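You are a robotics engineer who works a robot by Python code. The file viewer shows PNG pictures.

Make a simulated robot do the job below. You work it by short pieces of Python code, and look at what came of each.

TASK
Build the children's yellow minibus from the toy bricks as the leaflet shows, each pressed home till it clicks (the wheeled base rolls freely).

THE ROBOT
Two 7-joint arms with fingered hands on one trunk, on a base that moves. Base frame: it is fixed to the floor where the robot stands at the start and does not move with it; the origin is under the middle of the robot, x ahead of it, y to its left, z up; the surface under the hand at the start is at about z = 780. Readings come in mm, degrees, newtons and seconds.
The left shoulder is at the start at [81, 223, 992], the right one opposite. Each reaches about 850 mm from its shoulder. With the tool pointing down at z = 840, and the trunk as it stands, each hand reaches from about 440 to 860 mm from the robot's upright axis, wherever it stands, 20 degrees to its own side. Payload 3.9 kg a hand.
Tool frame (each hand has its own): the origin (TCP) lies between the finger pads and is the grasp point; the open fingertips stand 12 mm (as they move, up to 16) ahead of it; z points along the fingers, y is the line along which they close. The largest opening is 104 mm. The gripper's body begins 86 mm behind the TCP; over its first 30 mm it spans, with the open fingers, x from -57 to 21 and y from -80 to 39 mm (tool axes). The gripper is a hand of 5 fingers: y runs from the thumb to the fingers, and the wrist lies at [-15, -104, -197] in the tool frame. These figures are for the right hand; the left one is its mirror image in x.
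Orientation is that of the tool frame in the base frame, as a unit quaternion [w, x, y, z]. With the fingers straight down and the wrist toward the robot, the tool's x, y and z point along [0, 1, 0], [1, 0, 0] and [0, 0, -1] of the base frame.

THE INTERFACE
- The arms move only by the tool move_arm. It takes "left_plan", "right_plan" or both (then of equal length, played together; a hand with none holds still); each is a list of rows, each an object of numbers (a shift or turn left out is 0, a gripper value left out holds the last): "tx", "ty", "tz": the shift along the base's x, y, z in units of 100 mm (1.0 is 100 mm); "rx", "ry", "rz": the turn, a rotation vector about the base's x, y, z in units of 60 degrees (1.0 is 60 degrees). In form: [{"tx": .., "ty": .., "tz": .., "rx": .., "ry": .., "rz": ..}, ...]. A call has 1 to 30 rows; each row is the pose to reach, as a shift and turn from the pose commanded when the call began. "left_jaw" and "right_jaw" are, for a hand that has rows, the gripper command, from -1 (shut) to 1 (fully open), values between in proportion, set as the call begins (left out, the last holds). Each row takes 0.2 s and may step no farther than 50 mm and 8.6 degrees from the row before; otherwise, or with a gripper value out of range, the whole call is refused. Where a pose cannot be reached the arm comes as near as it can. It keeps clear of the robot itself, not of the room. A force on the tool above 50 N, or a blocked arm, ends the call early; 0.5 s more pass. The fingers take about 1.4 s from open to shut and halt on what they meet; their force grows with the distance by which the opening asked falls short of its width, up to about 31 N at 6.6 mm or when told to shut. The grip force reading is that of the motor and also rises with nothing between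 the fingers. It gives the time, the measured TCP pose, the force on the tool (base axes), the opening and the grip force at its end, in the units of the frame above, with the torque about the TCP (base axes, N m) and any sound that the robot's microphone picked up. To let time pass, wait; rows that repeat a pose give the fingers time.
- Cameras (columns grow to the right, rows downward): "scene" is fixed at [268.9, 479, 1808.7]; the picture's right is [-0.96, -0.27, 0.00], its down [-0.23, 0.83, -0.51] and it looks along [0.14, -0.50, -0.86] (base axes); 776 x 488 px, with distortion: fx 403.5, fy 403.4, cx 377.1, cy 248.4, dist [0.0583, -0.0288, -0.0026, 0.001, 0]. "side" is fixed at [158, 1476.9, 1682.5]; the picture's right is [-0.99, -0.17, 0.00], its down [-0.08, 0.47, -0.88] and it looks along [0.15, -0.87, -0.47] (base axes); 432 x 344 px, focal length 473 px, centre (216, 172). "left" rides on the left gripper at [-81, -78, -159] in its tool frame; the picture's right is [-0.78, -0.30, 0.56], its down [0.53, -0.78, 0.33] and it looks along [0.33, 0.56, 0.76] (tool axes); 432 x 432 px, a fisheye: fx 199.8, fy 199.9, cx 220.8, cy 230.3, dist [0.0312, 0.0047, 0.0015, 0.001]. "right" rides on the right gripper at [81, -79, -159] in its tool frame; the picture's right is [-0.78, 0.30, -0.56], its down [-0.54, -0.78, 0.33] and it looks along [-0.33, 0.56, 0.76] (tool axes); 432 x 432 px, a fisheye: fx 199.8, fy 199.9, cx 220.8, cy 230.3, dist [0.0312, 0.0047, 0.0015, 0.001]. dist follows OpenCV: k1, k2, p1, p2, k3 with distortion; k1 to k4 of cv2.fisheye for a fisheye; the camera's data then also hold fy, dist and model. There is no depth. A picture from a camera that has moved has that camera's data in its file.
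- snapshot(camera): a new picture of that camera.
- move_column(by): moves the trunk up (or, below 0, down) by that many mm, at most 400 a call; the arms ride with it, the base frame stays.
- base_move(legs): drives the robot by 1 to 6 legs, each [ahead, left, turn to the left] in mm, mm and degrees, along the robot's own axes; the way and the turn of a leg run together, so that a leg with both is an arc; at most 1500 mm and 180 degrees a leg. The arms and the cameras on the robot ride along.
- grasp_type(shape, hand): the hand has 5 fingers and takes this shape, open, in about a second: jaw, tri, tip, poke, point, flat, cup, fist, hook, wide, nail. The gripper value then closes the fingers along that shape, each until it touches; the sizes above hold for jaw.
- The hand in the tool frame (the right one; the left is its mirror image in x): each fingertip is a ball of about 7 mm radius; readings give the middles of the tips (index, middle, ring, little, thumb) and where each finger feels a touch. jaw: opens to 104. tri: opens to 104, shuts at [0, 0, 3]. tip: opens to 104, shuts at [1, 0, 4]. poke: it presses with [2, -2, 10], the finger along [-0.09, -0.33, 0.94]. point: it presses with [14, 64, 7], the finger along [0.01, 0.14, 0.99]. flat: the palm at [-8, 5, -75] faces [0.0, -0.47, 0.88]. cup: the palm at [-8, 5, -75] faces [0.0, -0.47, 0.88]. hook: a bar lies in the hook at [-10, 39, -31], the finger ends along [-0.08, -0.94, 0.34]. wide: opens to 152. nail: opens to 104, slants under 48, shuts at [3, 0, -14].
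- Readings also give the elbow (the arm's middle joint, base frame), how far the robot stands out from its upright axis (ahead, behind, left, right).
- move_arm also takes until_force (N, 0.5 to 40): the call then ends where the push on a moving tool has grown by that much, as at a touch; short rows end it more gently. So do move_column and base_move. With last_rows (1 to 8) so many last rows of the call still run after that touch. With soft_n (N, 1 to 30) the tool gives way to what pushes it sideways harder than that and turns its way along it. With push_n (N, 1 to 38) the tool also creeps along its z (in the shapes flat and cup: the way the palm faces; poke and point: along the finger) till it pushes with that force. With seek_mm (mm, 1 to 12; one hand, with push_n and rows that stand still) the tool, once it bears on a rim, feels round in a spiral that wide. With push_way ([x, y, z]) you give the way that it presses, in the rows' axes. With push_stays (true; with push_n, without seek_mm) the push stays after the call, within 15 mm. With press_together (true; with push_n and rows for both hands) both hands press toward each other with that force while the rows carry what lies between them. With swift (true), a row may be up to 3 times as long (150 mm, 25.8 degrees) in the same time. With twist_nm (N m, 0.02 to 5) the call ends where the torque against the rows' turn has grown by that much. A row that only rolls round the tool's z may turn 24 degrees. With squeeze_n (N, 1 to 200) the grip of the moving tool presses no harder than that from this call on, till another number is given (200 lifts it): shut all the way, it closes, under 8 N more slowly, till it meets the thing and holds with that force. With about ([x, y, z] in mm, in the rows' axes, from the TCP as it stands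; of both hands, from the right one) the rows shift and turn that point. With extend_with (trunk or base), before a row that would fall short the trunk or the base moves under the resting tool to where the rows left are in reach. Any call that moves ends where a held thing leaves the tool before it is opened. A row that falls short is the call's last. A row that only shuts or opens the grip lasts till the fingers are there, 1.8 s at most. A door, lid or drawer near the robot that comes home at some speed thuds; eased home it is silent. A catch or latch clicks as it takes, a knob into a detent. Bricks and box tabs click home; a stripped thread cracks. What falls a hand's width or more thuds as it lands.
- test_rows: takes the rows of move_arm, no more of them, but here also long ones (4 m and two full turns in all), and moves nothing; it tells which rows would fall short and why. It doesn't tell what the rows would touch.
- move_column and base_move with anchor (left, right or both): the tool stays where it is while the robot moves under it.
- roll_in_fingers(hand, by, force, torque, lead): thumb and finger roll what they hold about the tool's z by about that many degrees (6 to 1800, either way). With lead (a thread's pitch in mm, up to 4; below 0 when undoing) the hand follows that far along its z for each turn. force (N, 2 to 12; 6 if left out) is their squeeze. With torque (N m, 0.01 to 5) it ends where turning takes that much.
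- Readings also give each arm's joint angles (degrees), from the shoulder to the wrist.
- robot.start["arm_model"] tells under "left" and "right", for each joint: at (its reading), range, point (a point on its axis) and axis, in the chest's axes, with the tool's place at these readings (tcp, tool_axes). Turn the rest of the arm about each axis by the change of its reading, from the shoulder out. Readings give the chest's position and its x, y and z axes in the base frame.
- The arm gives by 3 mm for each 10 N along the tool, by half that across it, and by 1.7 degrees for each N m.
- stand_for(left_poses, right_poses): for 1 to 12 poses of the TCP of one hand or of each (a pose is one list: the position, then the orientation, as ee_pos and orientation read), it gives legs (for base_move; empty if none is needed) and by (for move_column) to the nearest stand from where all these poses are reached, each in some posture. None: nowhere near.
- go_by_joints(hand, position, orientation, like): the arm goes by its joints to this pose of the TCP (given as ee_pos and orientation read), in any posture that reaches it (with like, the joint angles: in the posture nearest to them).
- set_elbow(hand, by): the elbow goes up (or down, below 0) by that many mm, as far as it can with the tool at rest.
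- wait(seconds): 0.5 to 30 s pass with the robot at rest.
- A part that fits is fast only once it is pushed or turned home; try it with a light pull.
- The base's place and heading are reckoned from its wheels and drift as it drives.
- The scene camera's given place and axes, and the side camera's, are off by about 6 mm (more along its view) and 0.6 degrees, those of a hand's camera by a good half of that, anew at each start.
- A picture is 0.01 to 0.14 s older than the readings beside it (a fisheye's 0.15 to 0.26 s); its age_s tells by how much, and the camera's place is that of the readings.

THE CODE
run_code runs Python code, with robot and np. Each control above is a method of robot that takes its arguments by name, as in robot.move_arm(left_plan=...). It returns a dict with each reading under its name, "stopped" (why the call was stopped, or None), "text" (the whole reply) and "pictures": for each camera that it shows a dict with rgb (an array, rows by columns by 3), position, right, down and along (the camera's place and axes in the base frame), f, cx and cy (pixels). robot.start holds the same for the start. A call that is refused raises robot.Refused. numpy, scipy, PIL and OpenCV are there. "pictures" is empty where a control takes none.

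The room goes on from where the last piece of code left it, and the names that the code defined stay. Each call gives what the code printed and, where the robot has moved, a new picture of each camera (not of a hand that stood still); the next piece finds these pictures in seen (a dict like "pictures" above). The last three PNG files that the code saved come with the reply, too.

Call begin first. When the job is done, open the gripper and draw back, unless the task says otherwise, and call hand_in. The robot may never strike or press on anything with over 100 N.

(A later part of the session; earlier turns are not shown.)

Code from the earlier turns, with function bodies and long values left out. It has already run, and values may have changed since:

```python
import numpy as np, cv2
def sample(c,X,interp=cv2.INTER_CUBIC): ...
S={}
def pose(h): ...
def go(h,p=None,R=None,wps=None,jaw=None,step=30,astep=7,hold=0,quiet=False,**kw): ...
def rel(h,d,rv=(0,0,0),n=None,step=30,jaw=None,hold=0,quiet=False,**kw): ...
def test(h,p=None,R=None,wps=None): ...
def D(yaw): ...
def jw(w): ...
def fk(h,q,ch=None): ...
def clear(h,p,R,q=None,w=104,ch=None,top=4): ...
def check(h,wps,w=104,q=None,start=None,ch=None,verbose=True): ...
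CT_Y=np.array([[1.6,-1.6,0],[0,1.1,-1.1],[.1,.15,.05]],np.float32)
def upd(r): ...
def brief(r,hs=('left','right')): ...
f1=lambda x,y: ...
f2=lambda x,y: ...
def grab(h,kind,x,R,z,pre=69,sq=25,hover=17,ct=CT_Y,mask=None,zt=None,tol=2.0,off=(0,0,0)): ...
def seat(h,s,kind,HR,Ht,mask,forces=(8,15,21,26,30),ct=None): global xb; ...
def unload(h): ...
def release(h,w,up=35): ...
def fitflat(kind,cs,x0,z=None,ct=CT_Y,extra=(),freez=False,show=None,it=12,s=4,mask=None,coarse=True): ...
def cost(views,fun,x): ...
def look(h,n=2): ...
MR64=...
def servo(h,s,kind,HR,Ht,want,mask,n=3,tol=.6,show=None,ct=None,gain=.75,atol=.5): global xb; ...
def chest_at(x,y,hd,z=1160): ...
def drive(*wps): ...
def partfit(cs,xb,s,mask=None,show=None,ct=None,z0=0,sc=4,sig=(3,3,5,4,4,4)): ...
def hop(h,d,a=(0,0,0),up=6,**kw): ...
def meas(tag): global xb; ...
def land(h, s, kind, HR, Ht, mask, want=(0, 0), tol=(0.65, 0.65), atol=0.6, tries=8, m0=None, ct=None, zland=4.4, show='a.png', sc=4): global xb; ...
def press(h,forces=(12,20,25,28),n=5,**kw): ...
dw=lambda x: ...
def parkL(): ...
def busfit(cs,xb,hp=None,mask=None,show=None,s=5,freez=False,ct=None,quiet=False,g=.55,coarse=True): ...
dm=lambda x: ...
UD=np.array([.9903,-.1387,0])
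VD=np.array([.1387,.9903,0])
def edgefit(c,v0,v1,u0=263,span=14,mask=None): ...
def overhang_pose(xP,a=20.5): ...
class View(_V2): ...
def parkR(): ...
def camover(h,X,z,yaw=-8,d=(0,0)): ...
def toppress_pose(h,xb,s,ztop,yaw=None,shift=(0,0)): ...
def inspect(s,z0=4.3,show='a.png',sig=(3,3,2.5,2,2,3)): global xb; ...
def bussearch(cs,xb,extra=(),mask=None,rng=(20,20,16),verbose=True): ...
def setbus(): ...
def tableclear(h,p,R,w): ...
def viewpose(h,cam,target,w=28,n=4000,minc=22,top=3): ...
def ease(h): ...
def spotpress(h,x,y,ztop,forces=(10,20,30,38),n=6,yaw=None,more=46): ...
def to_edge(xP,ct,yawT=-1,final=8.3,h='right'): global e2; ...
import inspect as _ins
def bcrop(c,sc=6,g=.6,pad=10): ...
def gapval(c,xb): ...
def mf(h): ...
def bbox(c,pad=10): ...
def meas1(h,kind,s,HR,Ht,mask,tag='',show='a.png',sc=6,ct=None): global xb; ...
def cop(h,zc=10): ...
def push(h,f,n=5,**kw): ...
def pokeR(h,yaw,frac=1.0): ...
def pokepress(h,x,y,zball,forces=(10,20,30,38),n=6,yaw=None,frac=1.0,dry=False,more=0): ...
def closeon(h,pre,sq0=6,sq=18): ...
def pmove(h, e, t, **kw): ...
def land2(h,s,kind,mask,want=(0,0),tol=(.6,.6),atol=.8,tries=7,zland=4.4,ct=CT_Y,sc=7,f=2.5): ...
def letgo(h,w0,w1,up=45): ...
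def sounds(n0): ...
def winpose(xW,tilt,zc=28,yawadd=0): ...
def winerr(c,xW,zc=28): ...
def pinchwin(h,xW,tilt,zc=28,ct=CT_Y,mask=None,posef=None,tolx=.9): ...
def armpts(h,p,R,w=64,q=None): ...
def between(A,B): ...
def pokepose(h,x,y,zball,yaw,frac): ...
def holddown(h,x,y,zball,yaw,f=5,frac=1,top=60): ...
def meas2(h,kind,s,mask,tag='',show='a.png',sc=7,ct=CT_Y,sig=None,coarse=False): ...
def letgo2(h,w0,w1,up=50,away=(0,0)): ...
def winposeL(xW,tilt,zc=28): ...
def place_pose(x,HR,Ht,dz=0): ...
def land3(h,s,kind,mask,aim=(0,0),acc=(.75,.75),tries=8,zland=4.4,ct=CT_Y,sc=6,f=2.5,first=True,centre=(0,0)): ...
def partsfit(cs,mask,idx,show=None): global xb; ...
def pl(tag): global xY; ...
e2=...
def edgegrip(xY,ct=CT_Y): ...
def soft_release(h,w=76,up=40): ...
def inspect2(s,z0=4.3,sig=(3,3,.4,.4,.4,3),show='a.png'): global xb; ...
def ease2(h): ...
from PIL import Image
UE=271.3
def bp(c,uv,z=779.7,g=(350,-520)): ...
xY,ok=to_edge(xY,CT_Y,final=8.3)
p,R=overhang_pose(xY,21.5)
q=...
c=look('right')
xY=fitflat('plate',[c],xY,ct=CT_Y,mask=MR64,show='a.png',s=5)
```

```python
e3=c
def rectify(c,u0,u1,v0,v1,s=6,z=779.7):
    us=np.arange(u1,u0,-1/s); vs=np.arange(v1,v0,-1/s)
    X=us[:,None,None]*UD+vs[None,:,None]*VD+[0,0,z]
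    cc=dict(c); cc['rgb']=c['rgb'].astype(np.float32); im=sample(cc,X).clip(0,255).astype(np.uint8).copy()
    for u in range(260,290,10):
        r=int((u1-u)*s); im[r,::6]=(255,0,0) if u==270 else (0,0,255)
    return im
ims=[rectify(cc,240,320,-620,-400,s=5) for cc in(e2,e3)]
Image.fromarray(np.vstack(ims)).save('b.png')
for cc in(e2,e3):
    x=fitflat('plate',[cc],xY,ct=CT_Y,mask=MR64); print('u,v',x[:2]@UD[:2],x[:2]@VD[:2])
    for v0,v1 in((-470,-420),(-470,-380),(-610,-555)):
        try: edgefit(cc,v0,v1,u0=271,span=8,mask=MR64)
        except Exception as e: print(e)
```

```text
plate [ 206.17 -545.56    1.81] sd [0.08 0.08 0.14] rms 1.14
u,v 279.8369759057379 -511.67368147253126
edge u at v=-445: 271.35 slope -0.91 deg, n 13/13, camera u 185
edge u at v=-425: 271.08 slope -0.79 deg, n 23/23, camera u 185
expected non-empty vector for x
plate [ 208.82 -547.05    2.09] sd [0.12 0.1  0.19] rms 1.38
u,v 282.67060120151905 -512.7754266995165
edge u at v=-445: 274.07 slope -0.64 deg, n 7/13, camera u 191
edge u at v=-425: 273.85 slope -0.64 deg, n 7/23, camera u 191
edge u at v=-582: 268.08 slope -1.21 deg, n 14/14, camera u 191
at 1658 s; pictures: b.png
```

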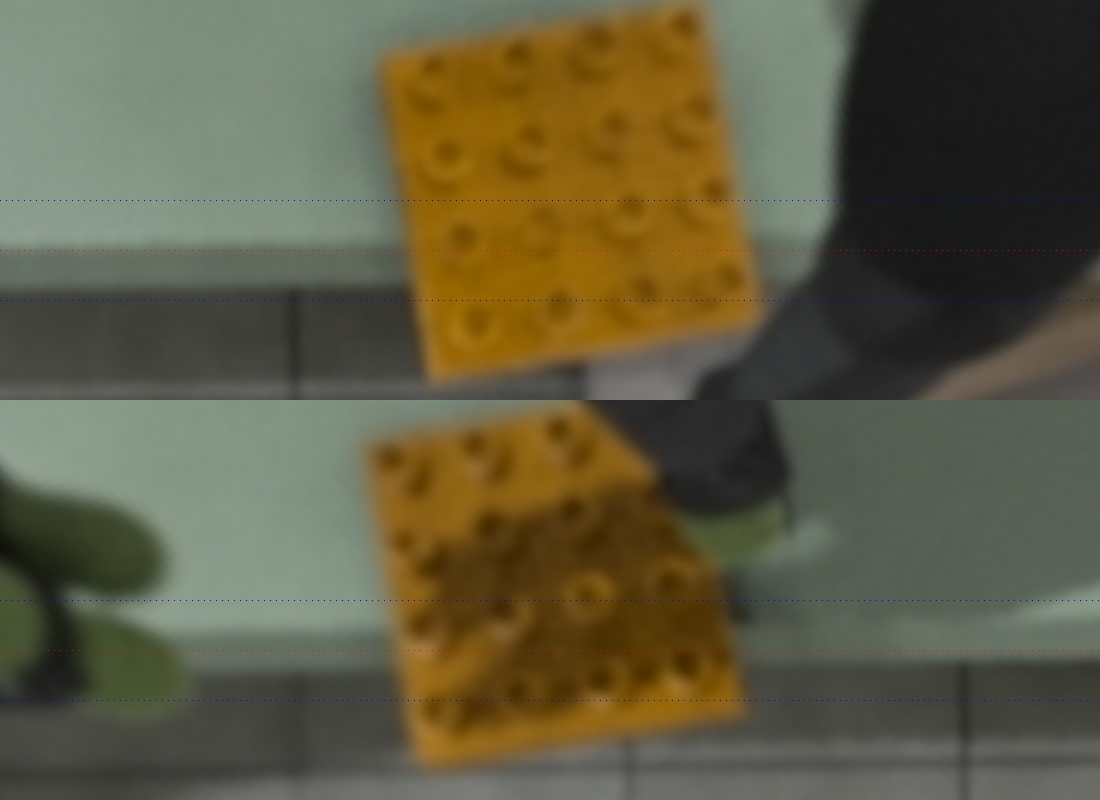

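```python
xY,g=edgegrip(xY); print(xY,g is not None); brief(S,['right'])
```

```text
plate [ 209.6  -545.91    2.68] sd [0.13 0.16 0.27] rms 1.13
R [ 187.3 -545.8  790. ] yaw 92.4 tilt 0.2 F [0.6, 0.2, 0.3] T [0.02, 0.02, -0.01] w 76.0 gf 0.1 q [66, 86, -86, 96, 125, -70, -104] el [-72, -647, 1113] 
   stopped in row 10 (right hand): the force on the tool changed by as much as was asked; the commanded pose now lies on the row's line, as far along as the tool got
[ 209.6  -545.91    2.68] False
R [ 187.3 -545.8  790. ] yaw 92.4 tilt 0.2 F [0.6, 0.2, 0.3] T [0.02, 0.02, -0.01] w 76.0 gf 0.1 q [66, 86, -86, 96, 125, -70, -104] el [-72, -647, 1113] 
   left_still pressing with 6
   stopped in row 10 (right hand): the force on the tool changed by as much as was asked; the commanded pose now lies on the row's line, as far along as the tool got
at 1664 s; pictures: scene, right, side
```

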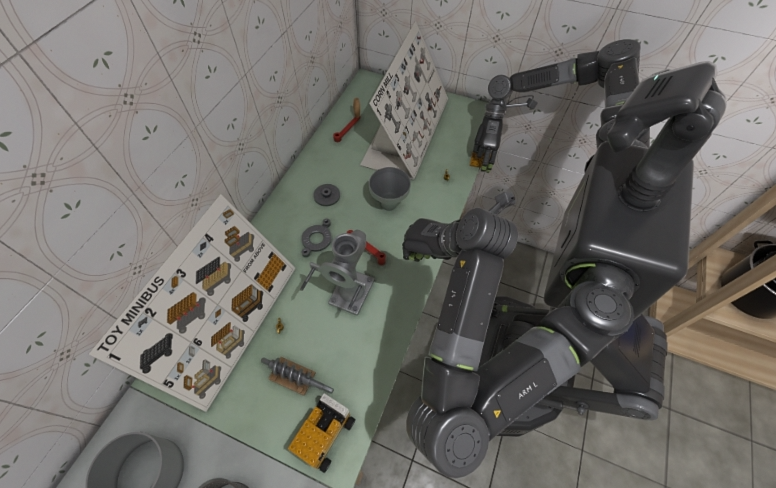

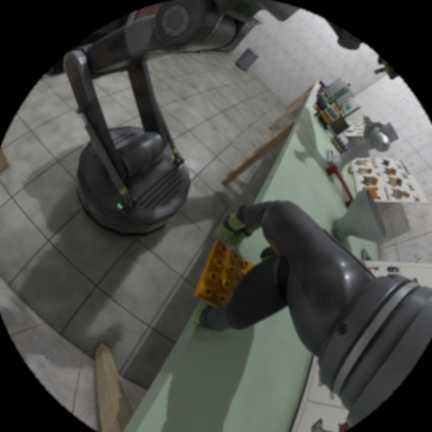

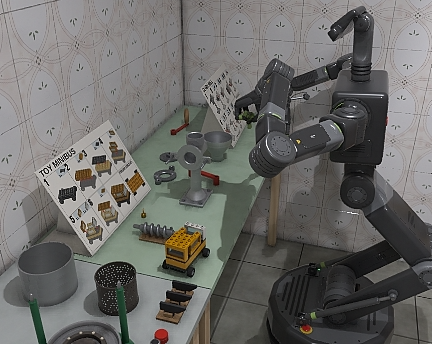

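```python
print(S['text'][:1500])
c=look('right'); x=fitflat('plate',[c],xY,ct=CT_Y,mask=MR64,coarse=False,show='a.png',s=6); print(c['R'].T@(np.r_[x[:2],779.7]-c['tcp']))
Image.fromarray(c['rgb'][190:350,160:290]).resize((910,1120),Image.LANCZOS).save('b.png')
for t in S['right_fingertips']:
    P=c['tcp']+c['R']@np.array(t); print(P@UD,P@VD,P[2])
for v0,v1 in((-450,-400),(-620,-575)):
    try: edgefit(c,v0,v1,u0=275,span=5,mask=MR64)
    except Exception as e: print(e)
```

```text
time_s: 1664.3
left_ee_pos: [293.2, 50.4, 1080.4]
left_orientation: [0.0, 0.84, 0.543, 0.0]
left_force: [-0.1, -0.3, -0.1]
left_ft_torque: [-0.01, 0.02, -0.02]
left_grip_width: 0.0
left_gripper_force: 0.0
left_shape: poke
left_fingertips: [[-2.7, -1.6, 1.5], [7.6, -3.8, -46.8], [25.6, -6.6, -55.3], [36.8, -8.0, -61.7], [-6.7, -4.0, -41.8]]
left_joint angles: [92.7, 60.8, -50.2, 138.8, 86.4, -97.4, 57.9]
left_elbow: [194.2, 378.0, 1144.5]
right_ee_pos: [187.3, -545.8, 790.0]
right_orientation: [0.002, -0.021, 1.0, 0.0]
right_force: [0.6, 0.2, 0.3]
right_ft_torque: [0.02, 0.02, -0.01]
right_grip_width: 76.0
right_gripper_force: 0.1
right_shape: tri
right_fingertips: [[8.5, 45.2, 3.8], [-8.3, 44.9, 3.7], [-25.1, -6.8, -55.6], [-35.6, -7.8, -62.0], [-0.1, -45.3, 2.8]]
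right_joint angles: [66.0, 85.6, -86.2, 95.5, 124.8, -70.3, -104.3]
right_elbow: [-71.7, -647.0, 1112.8]
right joints allow a turn about the tool's z of: [60.0, -110.0]
trunk travel left (down, up): [-251.0, 140.0]
robot x, y, heading: [-66.8, -93.9, -7.3]
stands out: [390.0, 394.0, 572.0, 607.0]
chest position: [-80.3, -94.7, 1135.1]
chest axes: [[0.9892, -0.1275, -0.0723], [0.1279, 0.9918, 0.0009], [0.0716, -0.0101, 0.9974]]
stopped in row 10 (right hand): the force on the tool changed by as much as was asked; the commanded pose now lies on the row's line, as far along as the tool got
plate [ 209.2  -545.31    2.85] sd [0.11 0.24 0.27] rms 0.88
[-21.62   0.02  10.6 ]
245.00606262219378 -472.00346669513175 786.3453327909472
261.58354059264013 -469.26869166580616 786.5155397822958
287.1811181560306 -517.0950267119117 845.9194533020714
297.66183750079364 -516.1855526990862 852.3638173851288
269.7818854311694 -559.4654778196408 787.441436586569
expected non-empty vector for x
code79:12: RankWarning: Polyfit may be poorly conditioned
  pf=np.polyfit(vs[ok],u[ok],1)
code79:14: RankWarning: Polyfit may be poorly conditioned
  r=u-np.polyval(pf,vs); k=ok&(np.abs(r)<max(.5,2*np.median(np.abs(r[ok])))); pf=np.polyfit(vs[k],u[k],1)
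code79:14: RankWarning: Polyfit may be poorly conditioned
  r=u-np.polyval(pf,vs); k=ok&(np.abs(r)<max(.5,2*np.median(np.abs(r[ok])))); pf=np.polyfit(vs[k],u[k],1)
code79:14: RankWarning: Polyfit may be poorly conditioned
  r=u-np.polyval(pf,vs); k=ok&(np.abs(r)<max(.5,2*np.median(np.abs(r[ok])))); pf=np.polyfit(vs[k],u[k],1)
code79:14: RankWarning: Polyfit may be poorly conditioned
  r=u-np.polyval(pf,vs); k=ok&(np.abs(r)<max(.5,2*np.median(np.abs(r[ok])))); pf=np.polyfit(vs[k],u[k],1)
edge u at v=-597: 270.50 slope -12.73 deg, n 1/12, camera u 192
at 1665 s; pictures: scene, side, a.png, b.png
```

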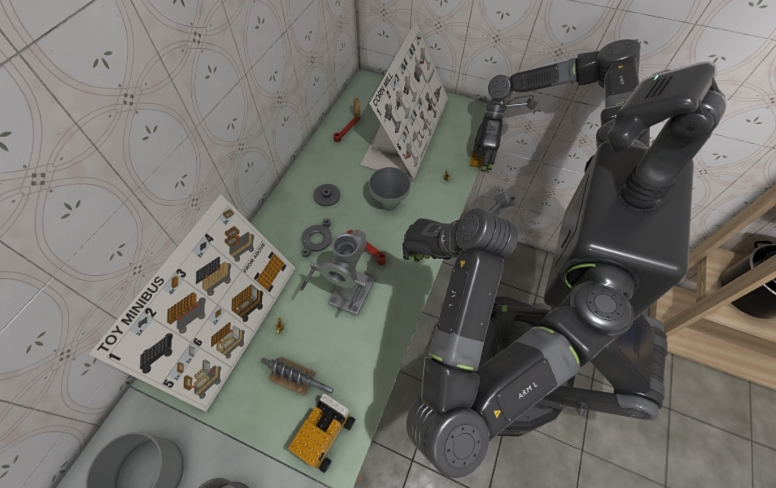

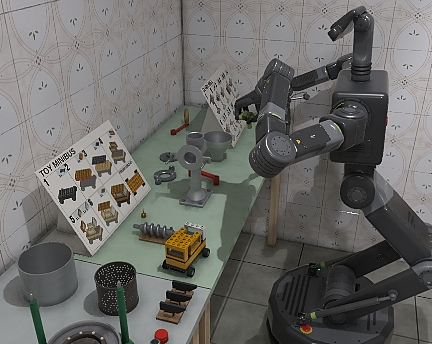

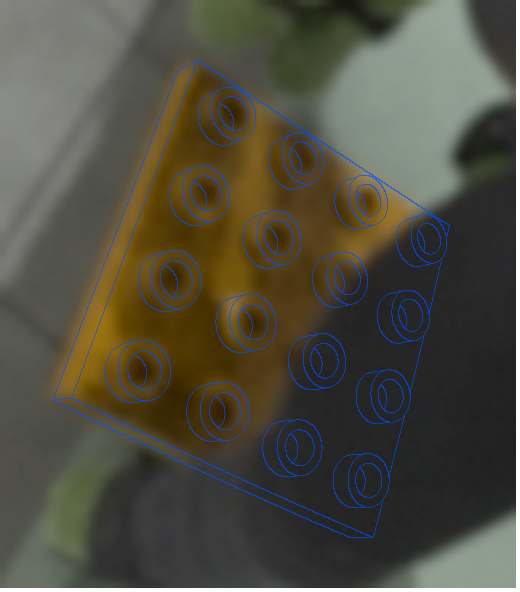

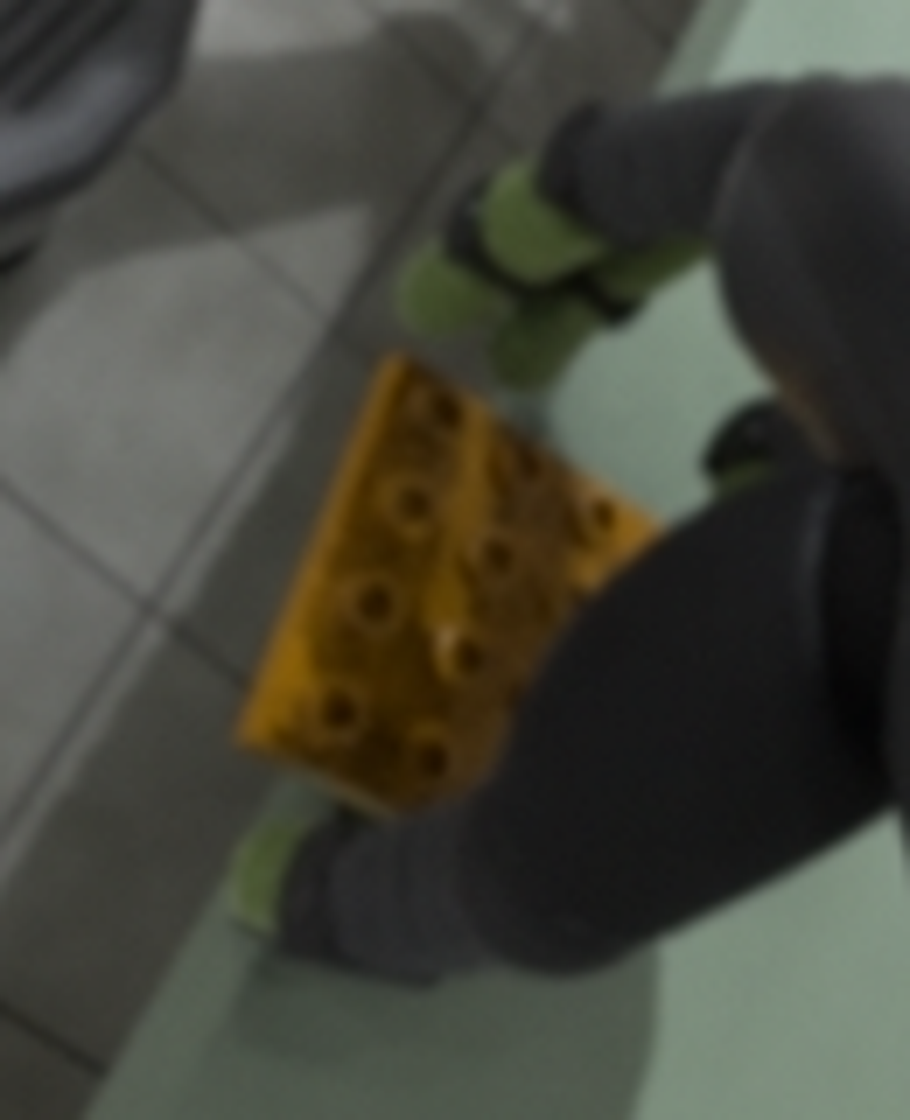

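```python
for i in range(4):
    r=rel('right',(0,0,-1),n=2,until_force=3,quiet=True); r=upd(robot.wait(seconds=.5))
    print(r['right_ee_pos'],r.get('right_mean force'),r['right_ft_torque'],[ (k,v) for k,v in r.items() if 'touch' in k or 'feel' in k])
    if np.linalg.norm(r['right_force'])>2.5: break
```

```text
[187.5, -545.4, 789.6] [-0.45, -0.44, 1.97] [-0.08, -0.02, -0.04] [('right_touch', [None, None, None, None, [-3.7, -51.2, 10.2]])]
R [ 187.7 -547.9  791. ] yaw 92.5 tilt 0.4 F [-0.7, -0.7, 1.6] T [-0.04, 0.0, -0.03] w 75.8 gf 0.1 q [66, 86, -86, 95, 125, -70, -104] el [-68, -645, 1114] touch [None, None, None, None, [-4.4, -50.1, 10.4]]
   stopped in row 2 (right hand): the force on the tool changed by as much as was asked; the commanded pose now lies on the row's line, as far along as the tool got
[187.7, -547.6, 791.2] [-0.27, 0.17, 1.1] [-0.08, -0.06, -0.01] [('right_touch', [None, None, None, None, [-4.0, -51.2, 11.2]])]
R [ 189.1 -547.8  790.5] yaw 92.5 tilt 0.2 F [-0.1, 0.3, 0.3] T [-0.04, 0.0, -0.05] w 74.9 gf 0.1 q [66, 85, -86, 95, 125, -70, -104] el [-68, -645, 1114] touch [None, None, None, None, [-3.3, -50.9, 11.7]]
   stopped in row 2 (right hand): the force on the tool changed by as much as was asked; the commanded pose now lies on the row's line, as far along as the tool got
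[189.1, -547.6, 790.6] [0.37, 0.22, 1.27] [-0.11, 0.0, -0.01] [('right_touch', [None, None, None, None, [-3.5, -50.8, 10.9]])]
[187.0, -546.3, 789.8] [-0.84, -0.16, 3.77] [-0.22, -0.01, 0.0] [('right_touch', [None, None, None, None, [-2.4, -50.8, 10.8]])]
at 1671 s; pictures: scene, side
```

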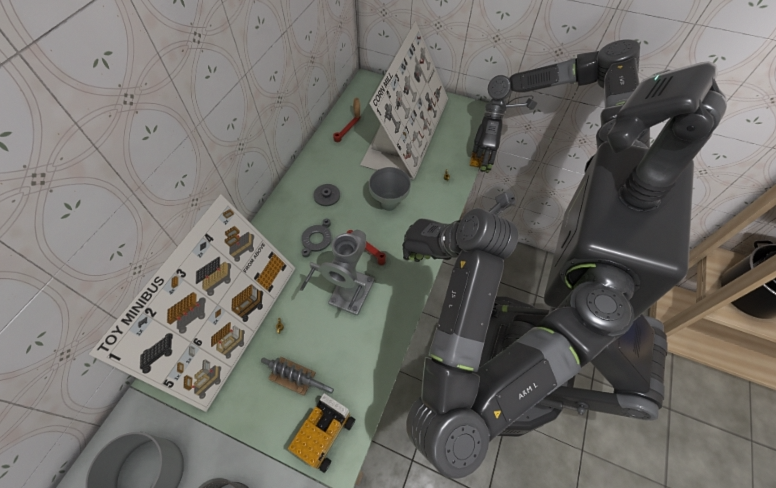

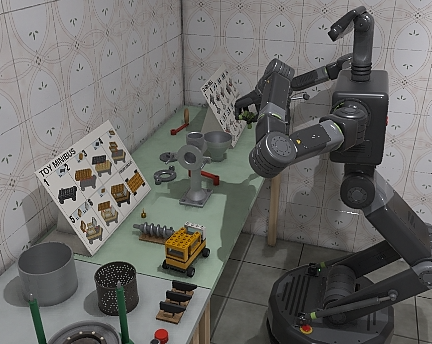

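```python
rel('right',(0,0,14),step=4,quiet=True); rel('right',(0,0,50),step=10,quiet=True)
go('right',np.r_[190,-548,860.],D(45),step=12,astep=6,until_force=4,quiet=True,jaw=jw(90))
R=D(-1); xY=np.array([206.2,-545.6,1.9])
p=np.r_[xY[:2],0]-9*R[:,1]-12*R[:,0]
go('right',p+[0,0,840],R,step=12,astep=6,until_force=4,quiet=True)
go('right',p+[0,0,803],R,step=6,until_force=3)
t=pl('above')
```

```text
R [ 198.8 -558.   801.8] yaw -1.0 tilt 0.0 F [-0.6, 0.3, 0.8] T [0.0, -0.01, -0.02] w 91.8 gf 0.0 q [58, 103, -88, 125, 48, -26, 41] el [-158, -636, 1164] 
plate [ 206.54 -545.4     1.83] sd [0.08 0.07 0.13] rms 1.11
above inside 8.9 in tool [12.88  7.26 22.66] z 802.3603840016781
at 1681 s; pictures: scene, right, side, a.png
```

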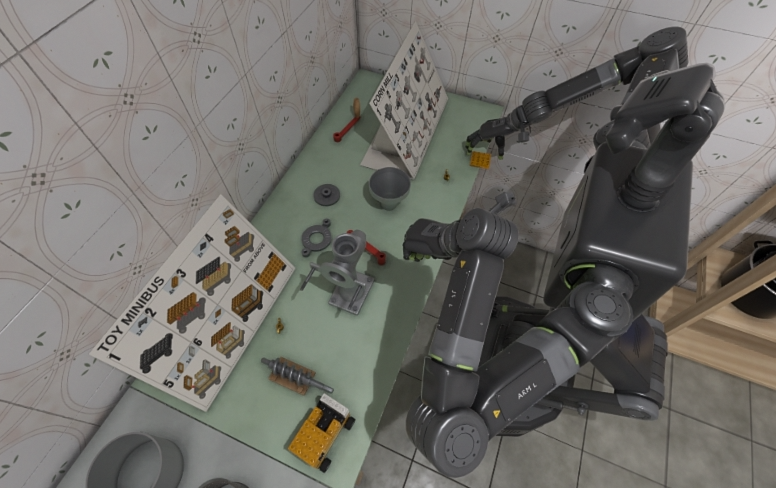

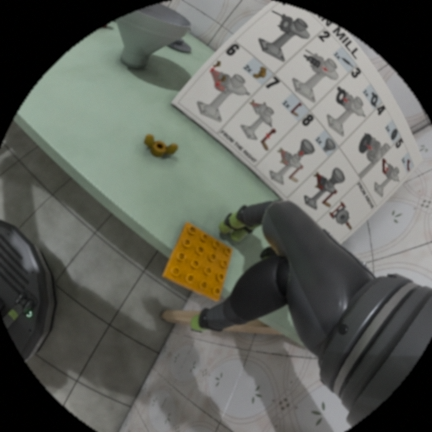

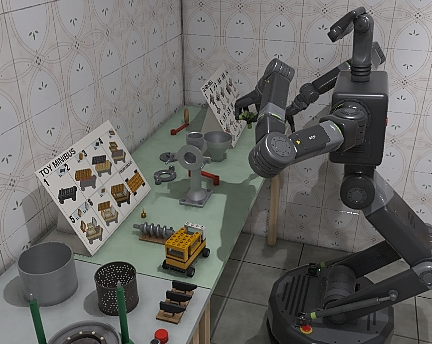

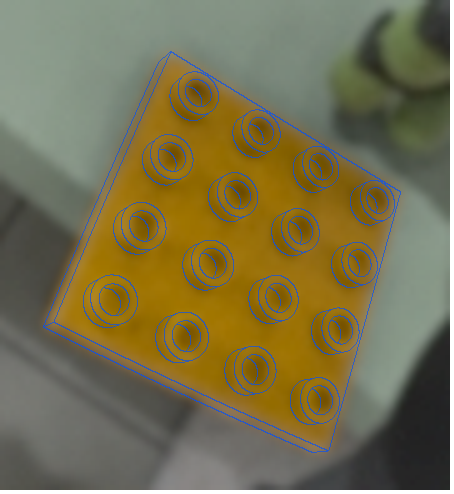

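```python
R=D(-1); tx,ty=R[:,0],R[:,1]
r=rel('right',(0,0,793.7-pose('right')[0][2]),step=2,until_force=2,quiet=True); t=pl('down')
r=rel('right',-(11.5-t[1])*ty+[0,0,793.6-pose('right')[0][2]],step=1.2,until_force=3,quiet=True); t=pl('near')
for i in range(5):
    r=rel('right',-1.3*ty+[0,0,793.6-pose('right')[0][2]],n=2,until_force=3,quiet=True); t=pl('push%d'%i)
    if xY[2]<-0.7 or xY[:2]@UD[:2]-UE<6.8: break
```

```text
plate [ 206.23 -545.72    1.98] sd [0.07 0.07 0.12] rms 1.12
down inside 8.6 in tool [13.03  8.51 14.28] z 793.9805871213739
plate [ 206.11 -546.28    1.68] sd [0.08 0.07 0.13] rms 1.07
near inside 8.6 in tool [13.13 12.55 14.36] z 794.0896484882004
plate [ 205.17 -545.49    1.16] sd [0.07 0.06 0.12] rms 1.17
push0 inside 7.5 in tool [13.02 12.27 13.59] z 793.2818815702122
plate [ 204.46 -545.19    0.15] sd [0.06 0.06 0.11] rms 1.14
push1 inside 6.8 in tool [13.55 12.47 13.28] z 792.9797293944549
at 1686 s; pictures: scene, right, side, a.png
```

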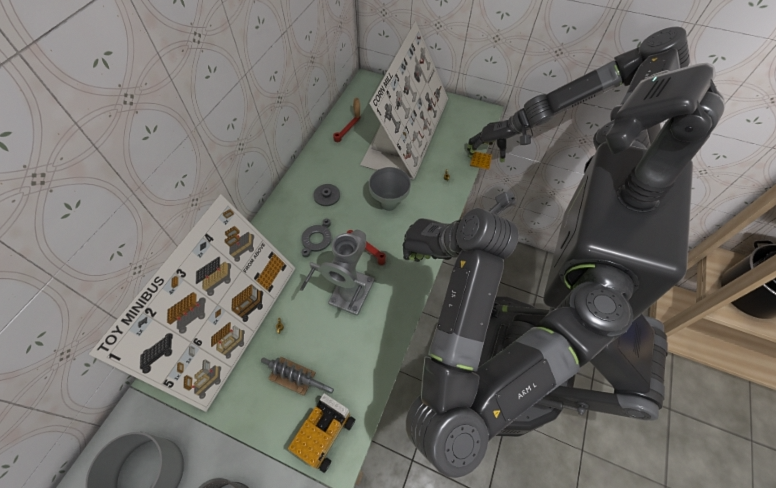

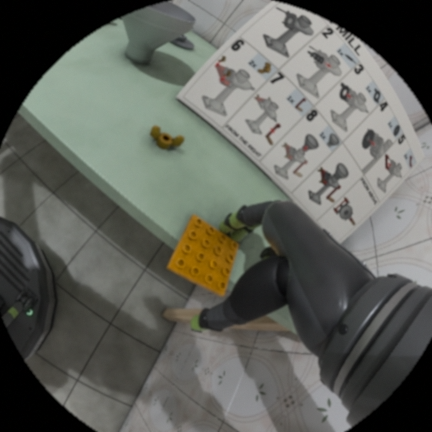

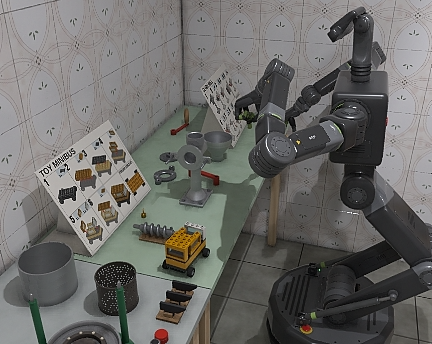

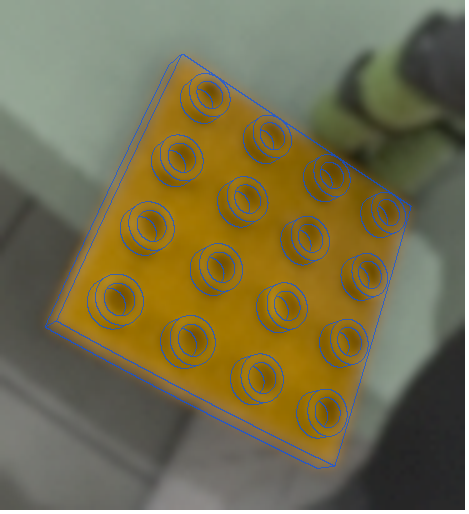

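```python
r=rel('right',-.9*ty+[0,0,793.6-pose('right')[0][2]],n=2,until_force=3,quiet=True); t=pl('push')
rel('right',5*ty+[0,0,2],n=3,quiet=True); rel('right',(0,0,40),step=10,quiet=True)
t=pl('up')
p,R=overhang_pose(xY,21.5)
rel('right',(0,0,24),step=10,quiet=True)
r=go('right',p+[0,0,860],D(45),step=12,astep=6,until_force=4,quiet=True)
r=go('right',p+[2,-1,845],R,step=12,astep=6,until_force=4,jaw=jw(76))
c=look('right'); xY=fitflat('plate',[c],xY+[2.6,-1.4,0],ct=CT_Y,mask=MR64,show='a.png',s=5); print('u',xY[:2]@UD[:2])
```

```text
plate [ 203.94 -545.67   -0.13] sd [0.07 0.07 0.13] rms 1.08
push inside 6.3 in tool [14.02 13.08 14.05] z 793.7413999460675
plate [ 203.38 -544.55   -0.2 ] sd [0.08 0.08 0.13] rms 1.10
up inside 5.6 in tool [12.28  7.32 55.33] z 835.0215805309864
R [ 185.1 -545.1  843.9] yaw 90.1 tilt 0.3 F [0.5, -0.4, 0.6] T [0.04, 0.01, -0.02] w 74.3 gf 0.1 q [66, 90, -79, 100, 125, -75, -97] el [-89, -647, 1130] 
plate [ 206.02 -544.76    0.11] sd [0.12 0.1  0.19] rms 1.32
u 279.5766951282108
at 1696 s; pictures: scene, right, side, a.png
```

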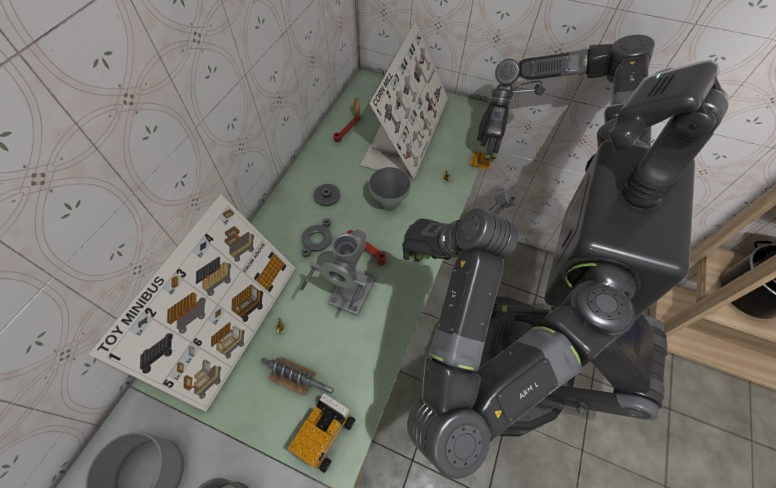

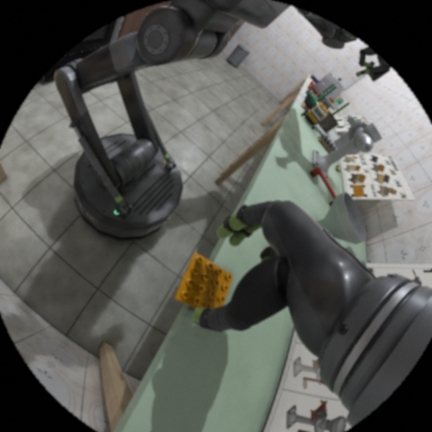

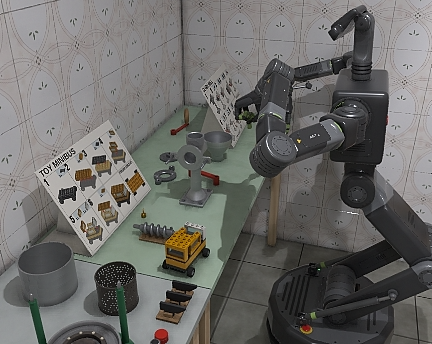

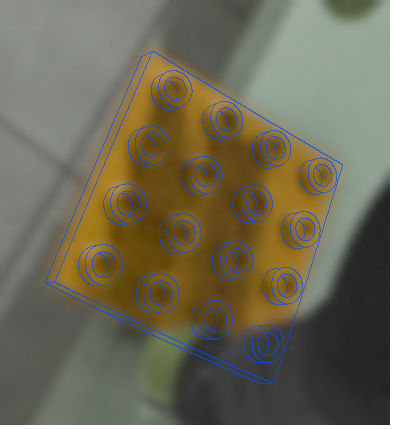

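```python
xY,g=edgegrip(xY); print(xY,g is not None); print(S['right_ee_pos'],S['right_force'],[l for l in S['text'].split('\n') if 'touch' in l])
```

```text
plate [ 206.95 -545.88    0.74] sd [0.17 0.21 0.37] rms 0.87
R [ 184.6 -543.5  787.6] yaw 91.0 tilt 0.2 F [0.3, 0.7, -0.7] T [-0.02, -0.02, 0.02] w 74.3 gf 0.1 q [61, 86, -82, 96, 125, -69, -103] el [-70, -648, 1111] 
plate [ 206.57 -544.44    1.06] sd [0.13 0.24 0.32] rms 0.88
in tool [-21.36  -0.59   7.65] -0.016973080814267405
plate [ 206.49 -545.51    0.89] sd [0.14 0.25 0.34] rms 0.86
in tool [-20.6   -1.82   6.01] -0.10281787923331365
[ 206.49 -545.51    0.89] True
[186.0, -543.1, 786.4] [0.3, 0.3, 0.0] []
at 1703 s; pictures: scene, right, side, a.png
```

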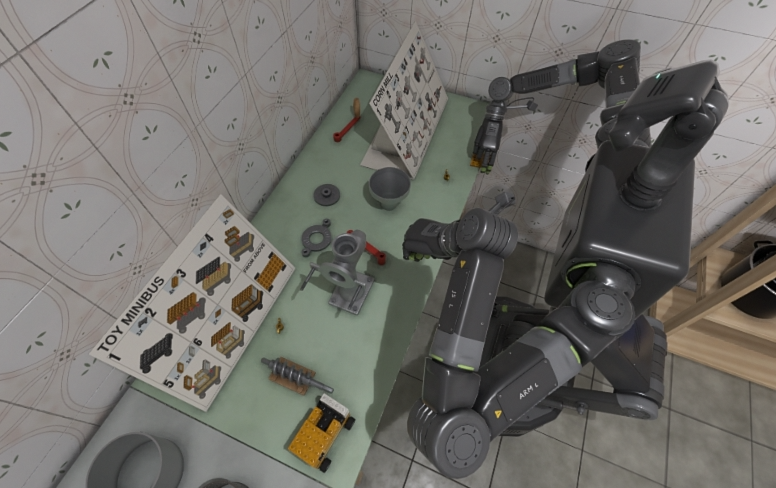

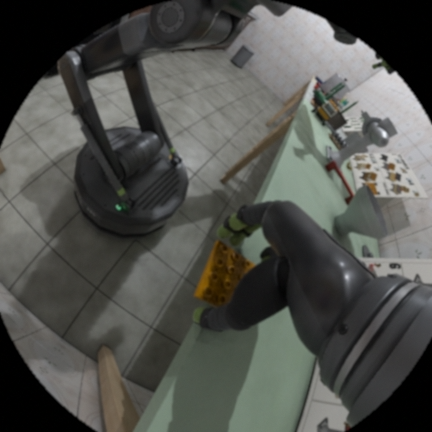

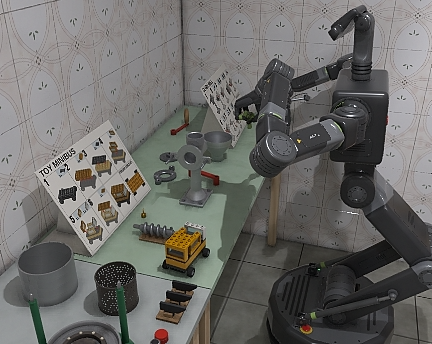

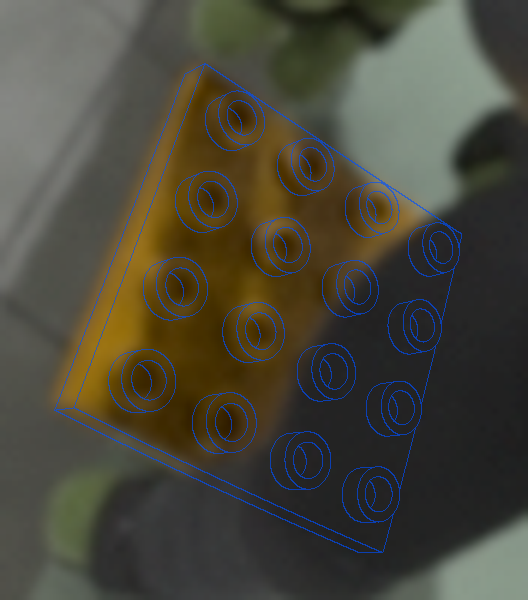

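```python
closeon('right',68,sq0=7,sq=12)
c0=look('right'); x=fitflat('plate',[c0],xY,ct=CT_Y,mask=MR64,coarse=False); print(c0['R'].T@(np.r_[x[:2],779.7]-c0['tcp']))
r=rel('right',(0,0,12),step=3)
c1=look('right')
Image.fromarray(np.hstack([cc['rgb'][190:350,160:290] for cc in(c0,c1)])).resize((1300,800),Image.LANCZOS).save('b.png')
```

```text
R [ 186.  -543.1  786.4] yaw 91.0 tilt 0.2 F [-0.15, 0.19, 0.22] T [-0.02, 0.0, -0.01] w 60.8 gf 6.9 q [61, 85, -82, 96, 125, -69, -103] el [-71, -645, 1115] touch [[8.7, 32.0, 4.5], [-9.4, 32.7, 3.6], None, None, [0.3, -31.9, 2.4]]
R [ 186.  -543.1  786.4] yaw 91.0 tilt 0.3 F [0.14, 0.06, 0.17] T [0.0, 0.02, 0.02] w 57.8 gf 11.8 q [61, 85, -82, 96, 125, -69, -103] el [-71, -645, 1115] touch [[7.8, 32.1, 4.2], [-8.5, 32.1, 4.0], None, None, [-0.5, -31.7, 3.0]]
[[8.5, 36.9, 3.0], [-9.7, 35.3, 3.9], [-24.6, -4.1, -64.6], [-36.7, -6.1, -70.5], [-0.2, -37.1, 2.7]]
plate [ 206.78 -545.03    0.05] sd [0.15 0.26 0.34] rms 0.88
[-20.91  -1.35   5.95]
R [ 185.8 -543.2  797.7] yaw 91.0 tilt 0.3 F [0.4, -0.5, -0.6] T [-0.03, 0.01, 0.03] w 57.8 gf 12.3 q [61, 86, -81, 97, 124, -70, -102] el [-77, -646, 1118] touch [[7.2, 32.7, 4.6], [-8.8, 30.1, 4.4], None, None, [0.3, -31.8, 3.2]]
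at 1709 s; pictures: scene, right, side, b.png
```

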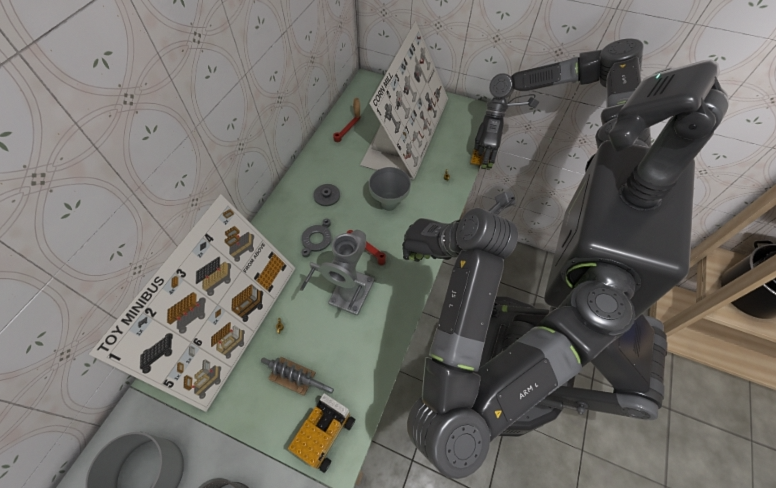

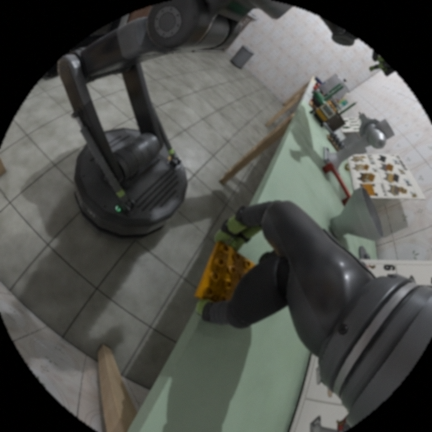

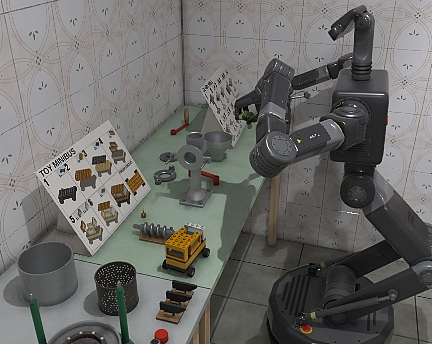

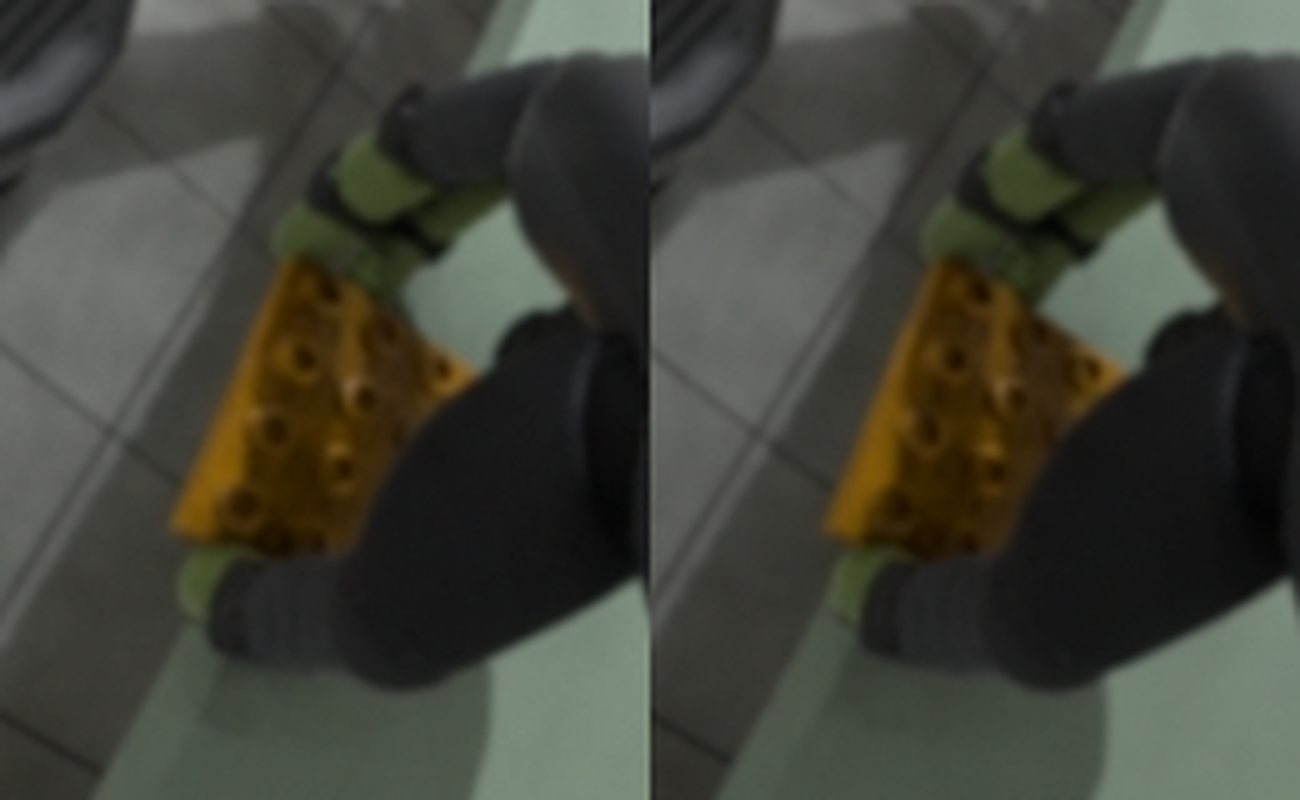

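```python
r=rel('right',(35,0,25),step=6,quiet=True); r=rel('right',(10,0,35),step=8)
c2=look('right')
Image.fromarray(np.hstack([cc['rgb'][190:350,160:290] for cc in(c1,c2)])).resize((1300,800),Image.LANCZOS).save('b.png')
import linecache
ks=sorted([k for k in linecache.cache if k.startswith('code')],key=lambda k:int(''.join(ch for ch in k if ch.isdigit()) or 0)); print(ks[-40:])
```

```text
R [ 228.7 -543.6  856.2] yaw 91.0 tilt 0.3 F [0.1, 0.0, -0.8] T [0.04, 0.01, 0.01] w 57.5 gf 12.2 q [68, 82, -75, 93, 123, -80, -94] el [-49, -644, 1111] touch [[9.1, 31.4, 3.9], [-8.8, 31.3, 4.1], None, None, [0.4, -32.2, 3.6]]
['code184', 'code185', 'code186', 'code187', 'code188', 'code189', 'code190', 'code191', 'code192', 'code193', 'code194', 'code195', 'code196', 'code197', 'code198', 'code199', 'code200', 'code201', 'code202', 'code203', 'code204', 'code205', 'code206', 'code207', 'code208', 'code209', 'code210', 'code211', 'code212', 'code213', 'code214', 'code215', 'code216', 'code217', 'code218', 'code219', 'code220', 'code221', 'code222', 'code223']
at 1713 s; pictures: scene, right, side, b.png
```

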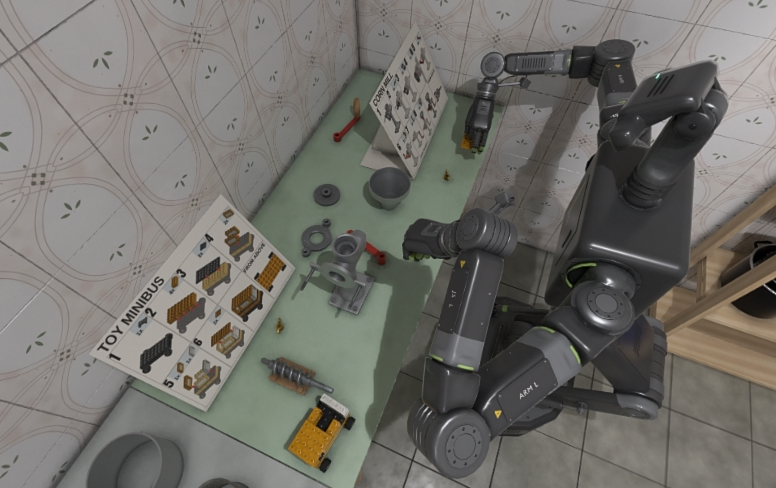

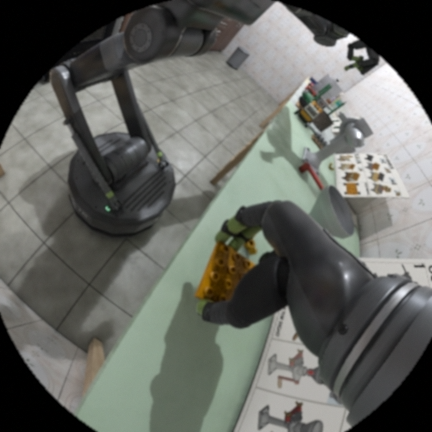

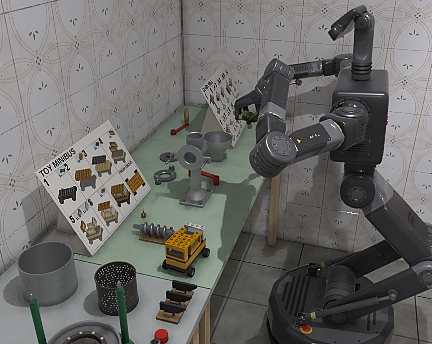

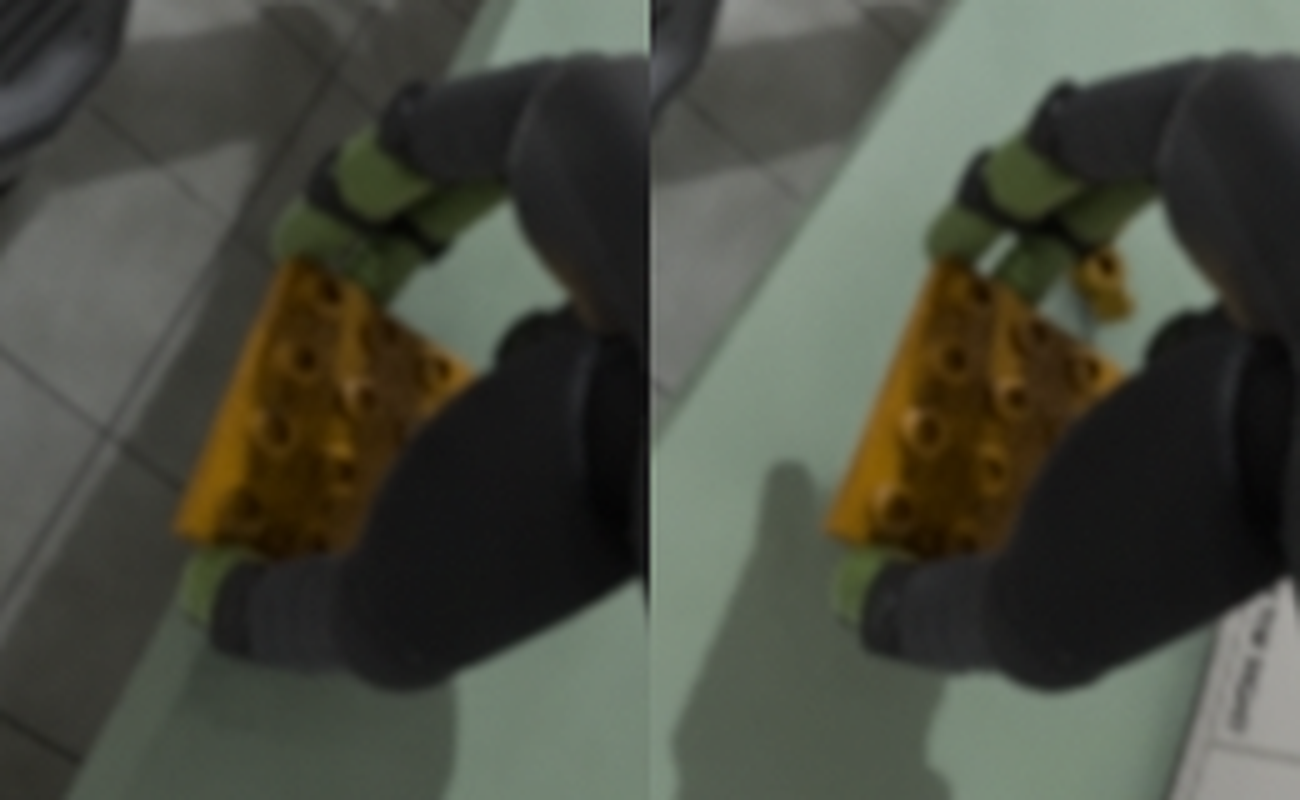

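```python
wps=[((250,-510,900),D(55)),((275,-440,940),D(10))]
check('right',wps,w=64); t=test('right',wps=wps); print(t[:100])
if 'every row' in t:
    go('right',wps=wps,step=12,astep=5,until_force=5)
    e8=look('right')
    Image.fromarray(np.hstack([cc['rgb'][190:350,160:290] for cc in(c2,e8)])).resize((1300,800),Image.LANCZOS).save('b.png')
    print(between(armpts('right',*pose('right')),armpts('left',*pose('left'),w=0)))
    ch=(np.array(S['chest position']),np.array(S['chest axes']))
    for f in(.2,.4,.6,.8,1.):
        sh=np.array([13,479,0])*f
        for h in('right','left'):
            p_,R_=pose(h); P,rr,q,e=armpts(h,p_,R_,w=64); P=P+sh
            hopd=(np.hypot(np.maximum(np.hypot(P[:,0]-452,P[:,1]+286)-66,0),np.maximum(P[:,2]-888,0))-rr).min()
            milld=(np.hypot(np.maximum(np.hypot(P[:,0]-480,P[:,1]-36)-70,0),np.maximum(P[:,2]-1034,0))-rr).min()
            print(f,h,round(hopd),round(milld),end=' | ')
        print()
```

```text
to [ 250. -510.  900.] err 0 q [69, 90, -73, 109, 117, -58, -54] el [-96, -645, 1134] [('nut2', ('mid', 67)), ('rwall', ('upper', 109)), ('millleaf', ('mid', 138))]
to [ 275. -440.  940.] err 0 q [73, 86, -68, 132, 70, -60, 34] el [-74, -645, 1129] [('nut2', ('idx', 88)), ('rwall', ('upper', 109)), ('hopper', ('idx', 126))]
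every row is in reach
right fingertips at the last pose, as now bent (base frame): [[310.0, -425.0, 
R [ 277.7 -440.9  941.5] yaw 9.8 tilt 0.3 F [0.2, -0.5, 0.5] T [-0.01, 0.02, 0.03] w 57.3 gf 12.1 q [71, 86, -65, 132, 71, -60, 34] el [-70, -645, 1127] touch [[8.5, 30.3, 4.3], [-7.6, 30.6, 4.3], None, None, [-0.2, -31.6, 3.0]]
(336, np.int64(11), np.int64(11))
0.2 right 82 313 | 0.2 left 398 104 | 
0.4 right 76 226 | 0.4 left 481 162 | 
0.6 right 118 145 | 0.6 left 568 239 | 
0.8 right 186 82 | 0.8 left 658 324 | 
1.0 right 258 57 | 1.0 left 749 413 |
at 1720 s; pictures: scene, right, side, b.png
```

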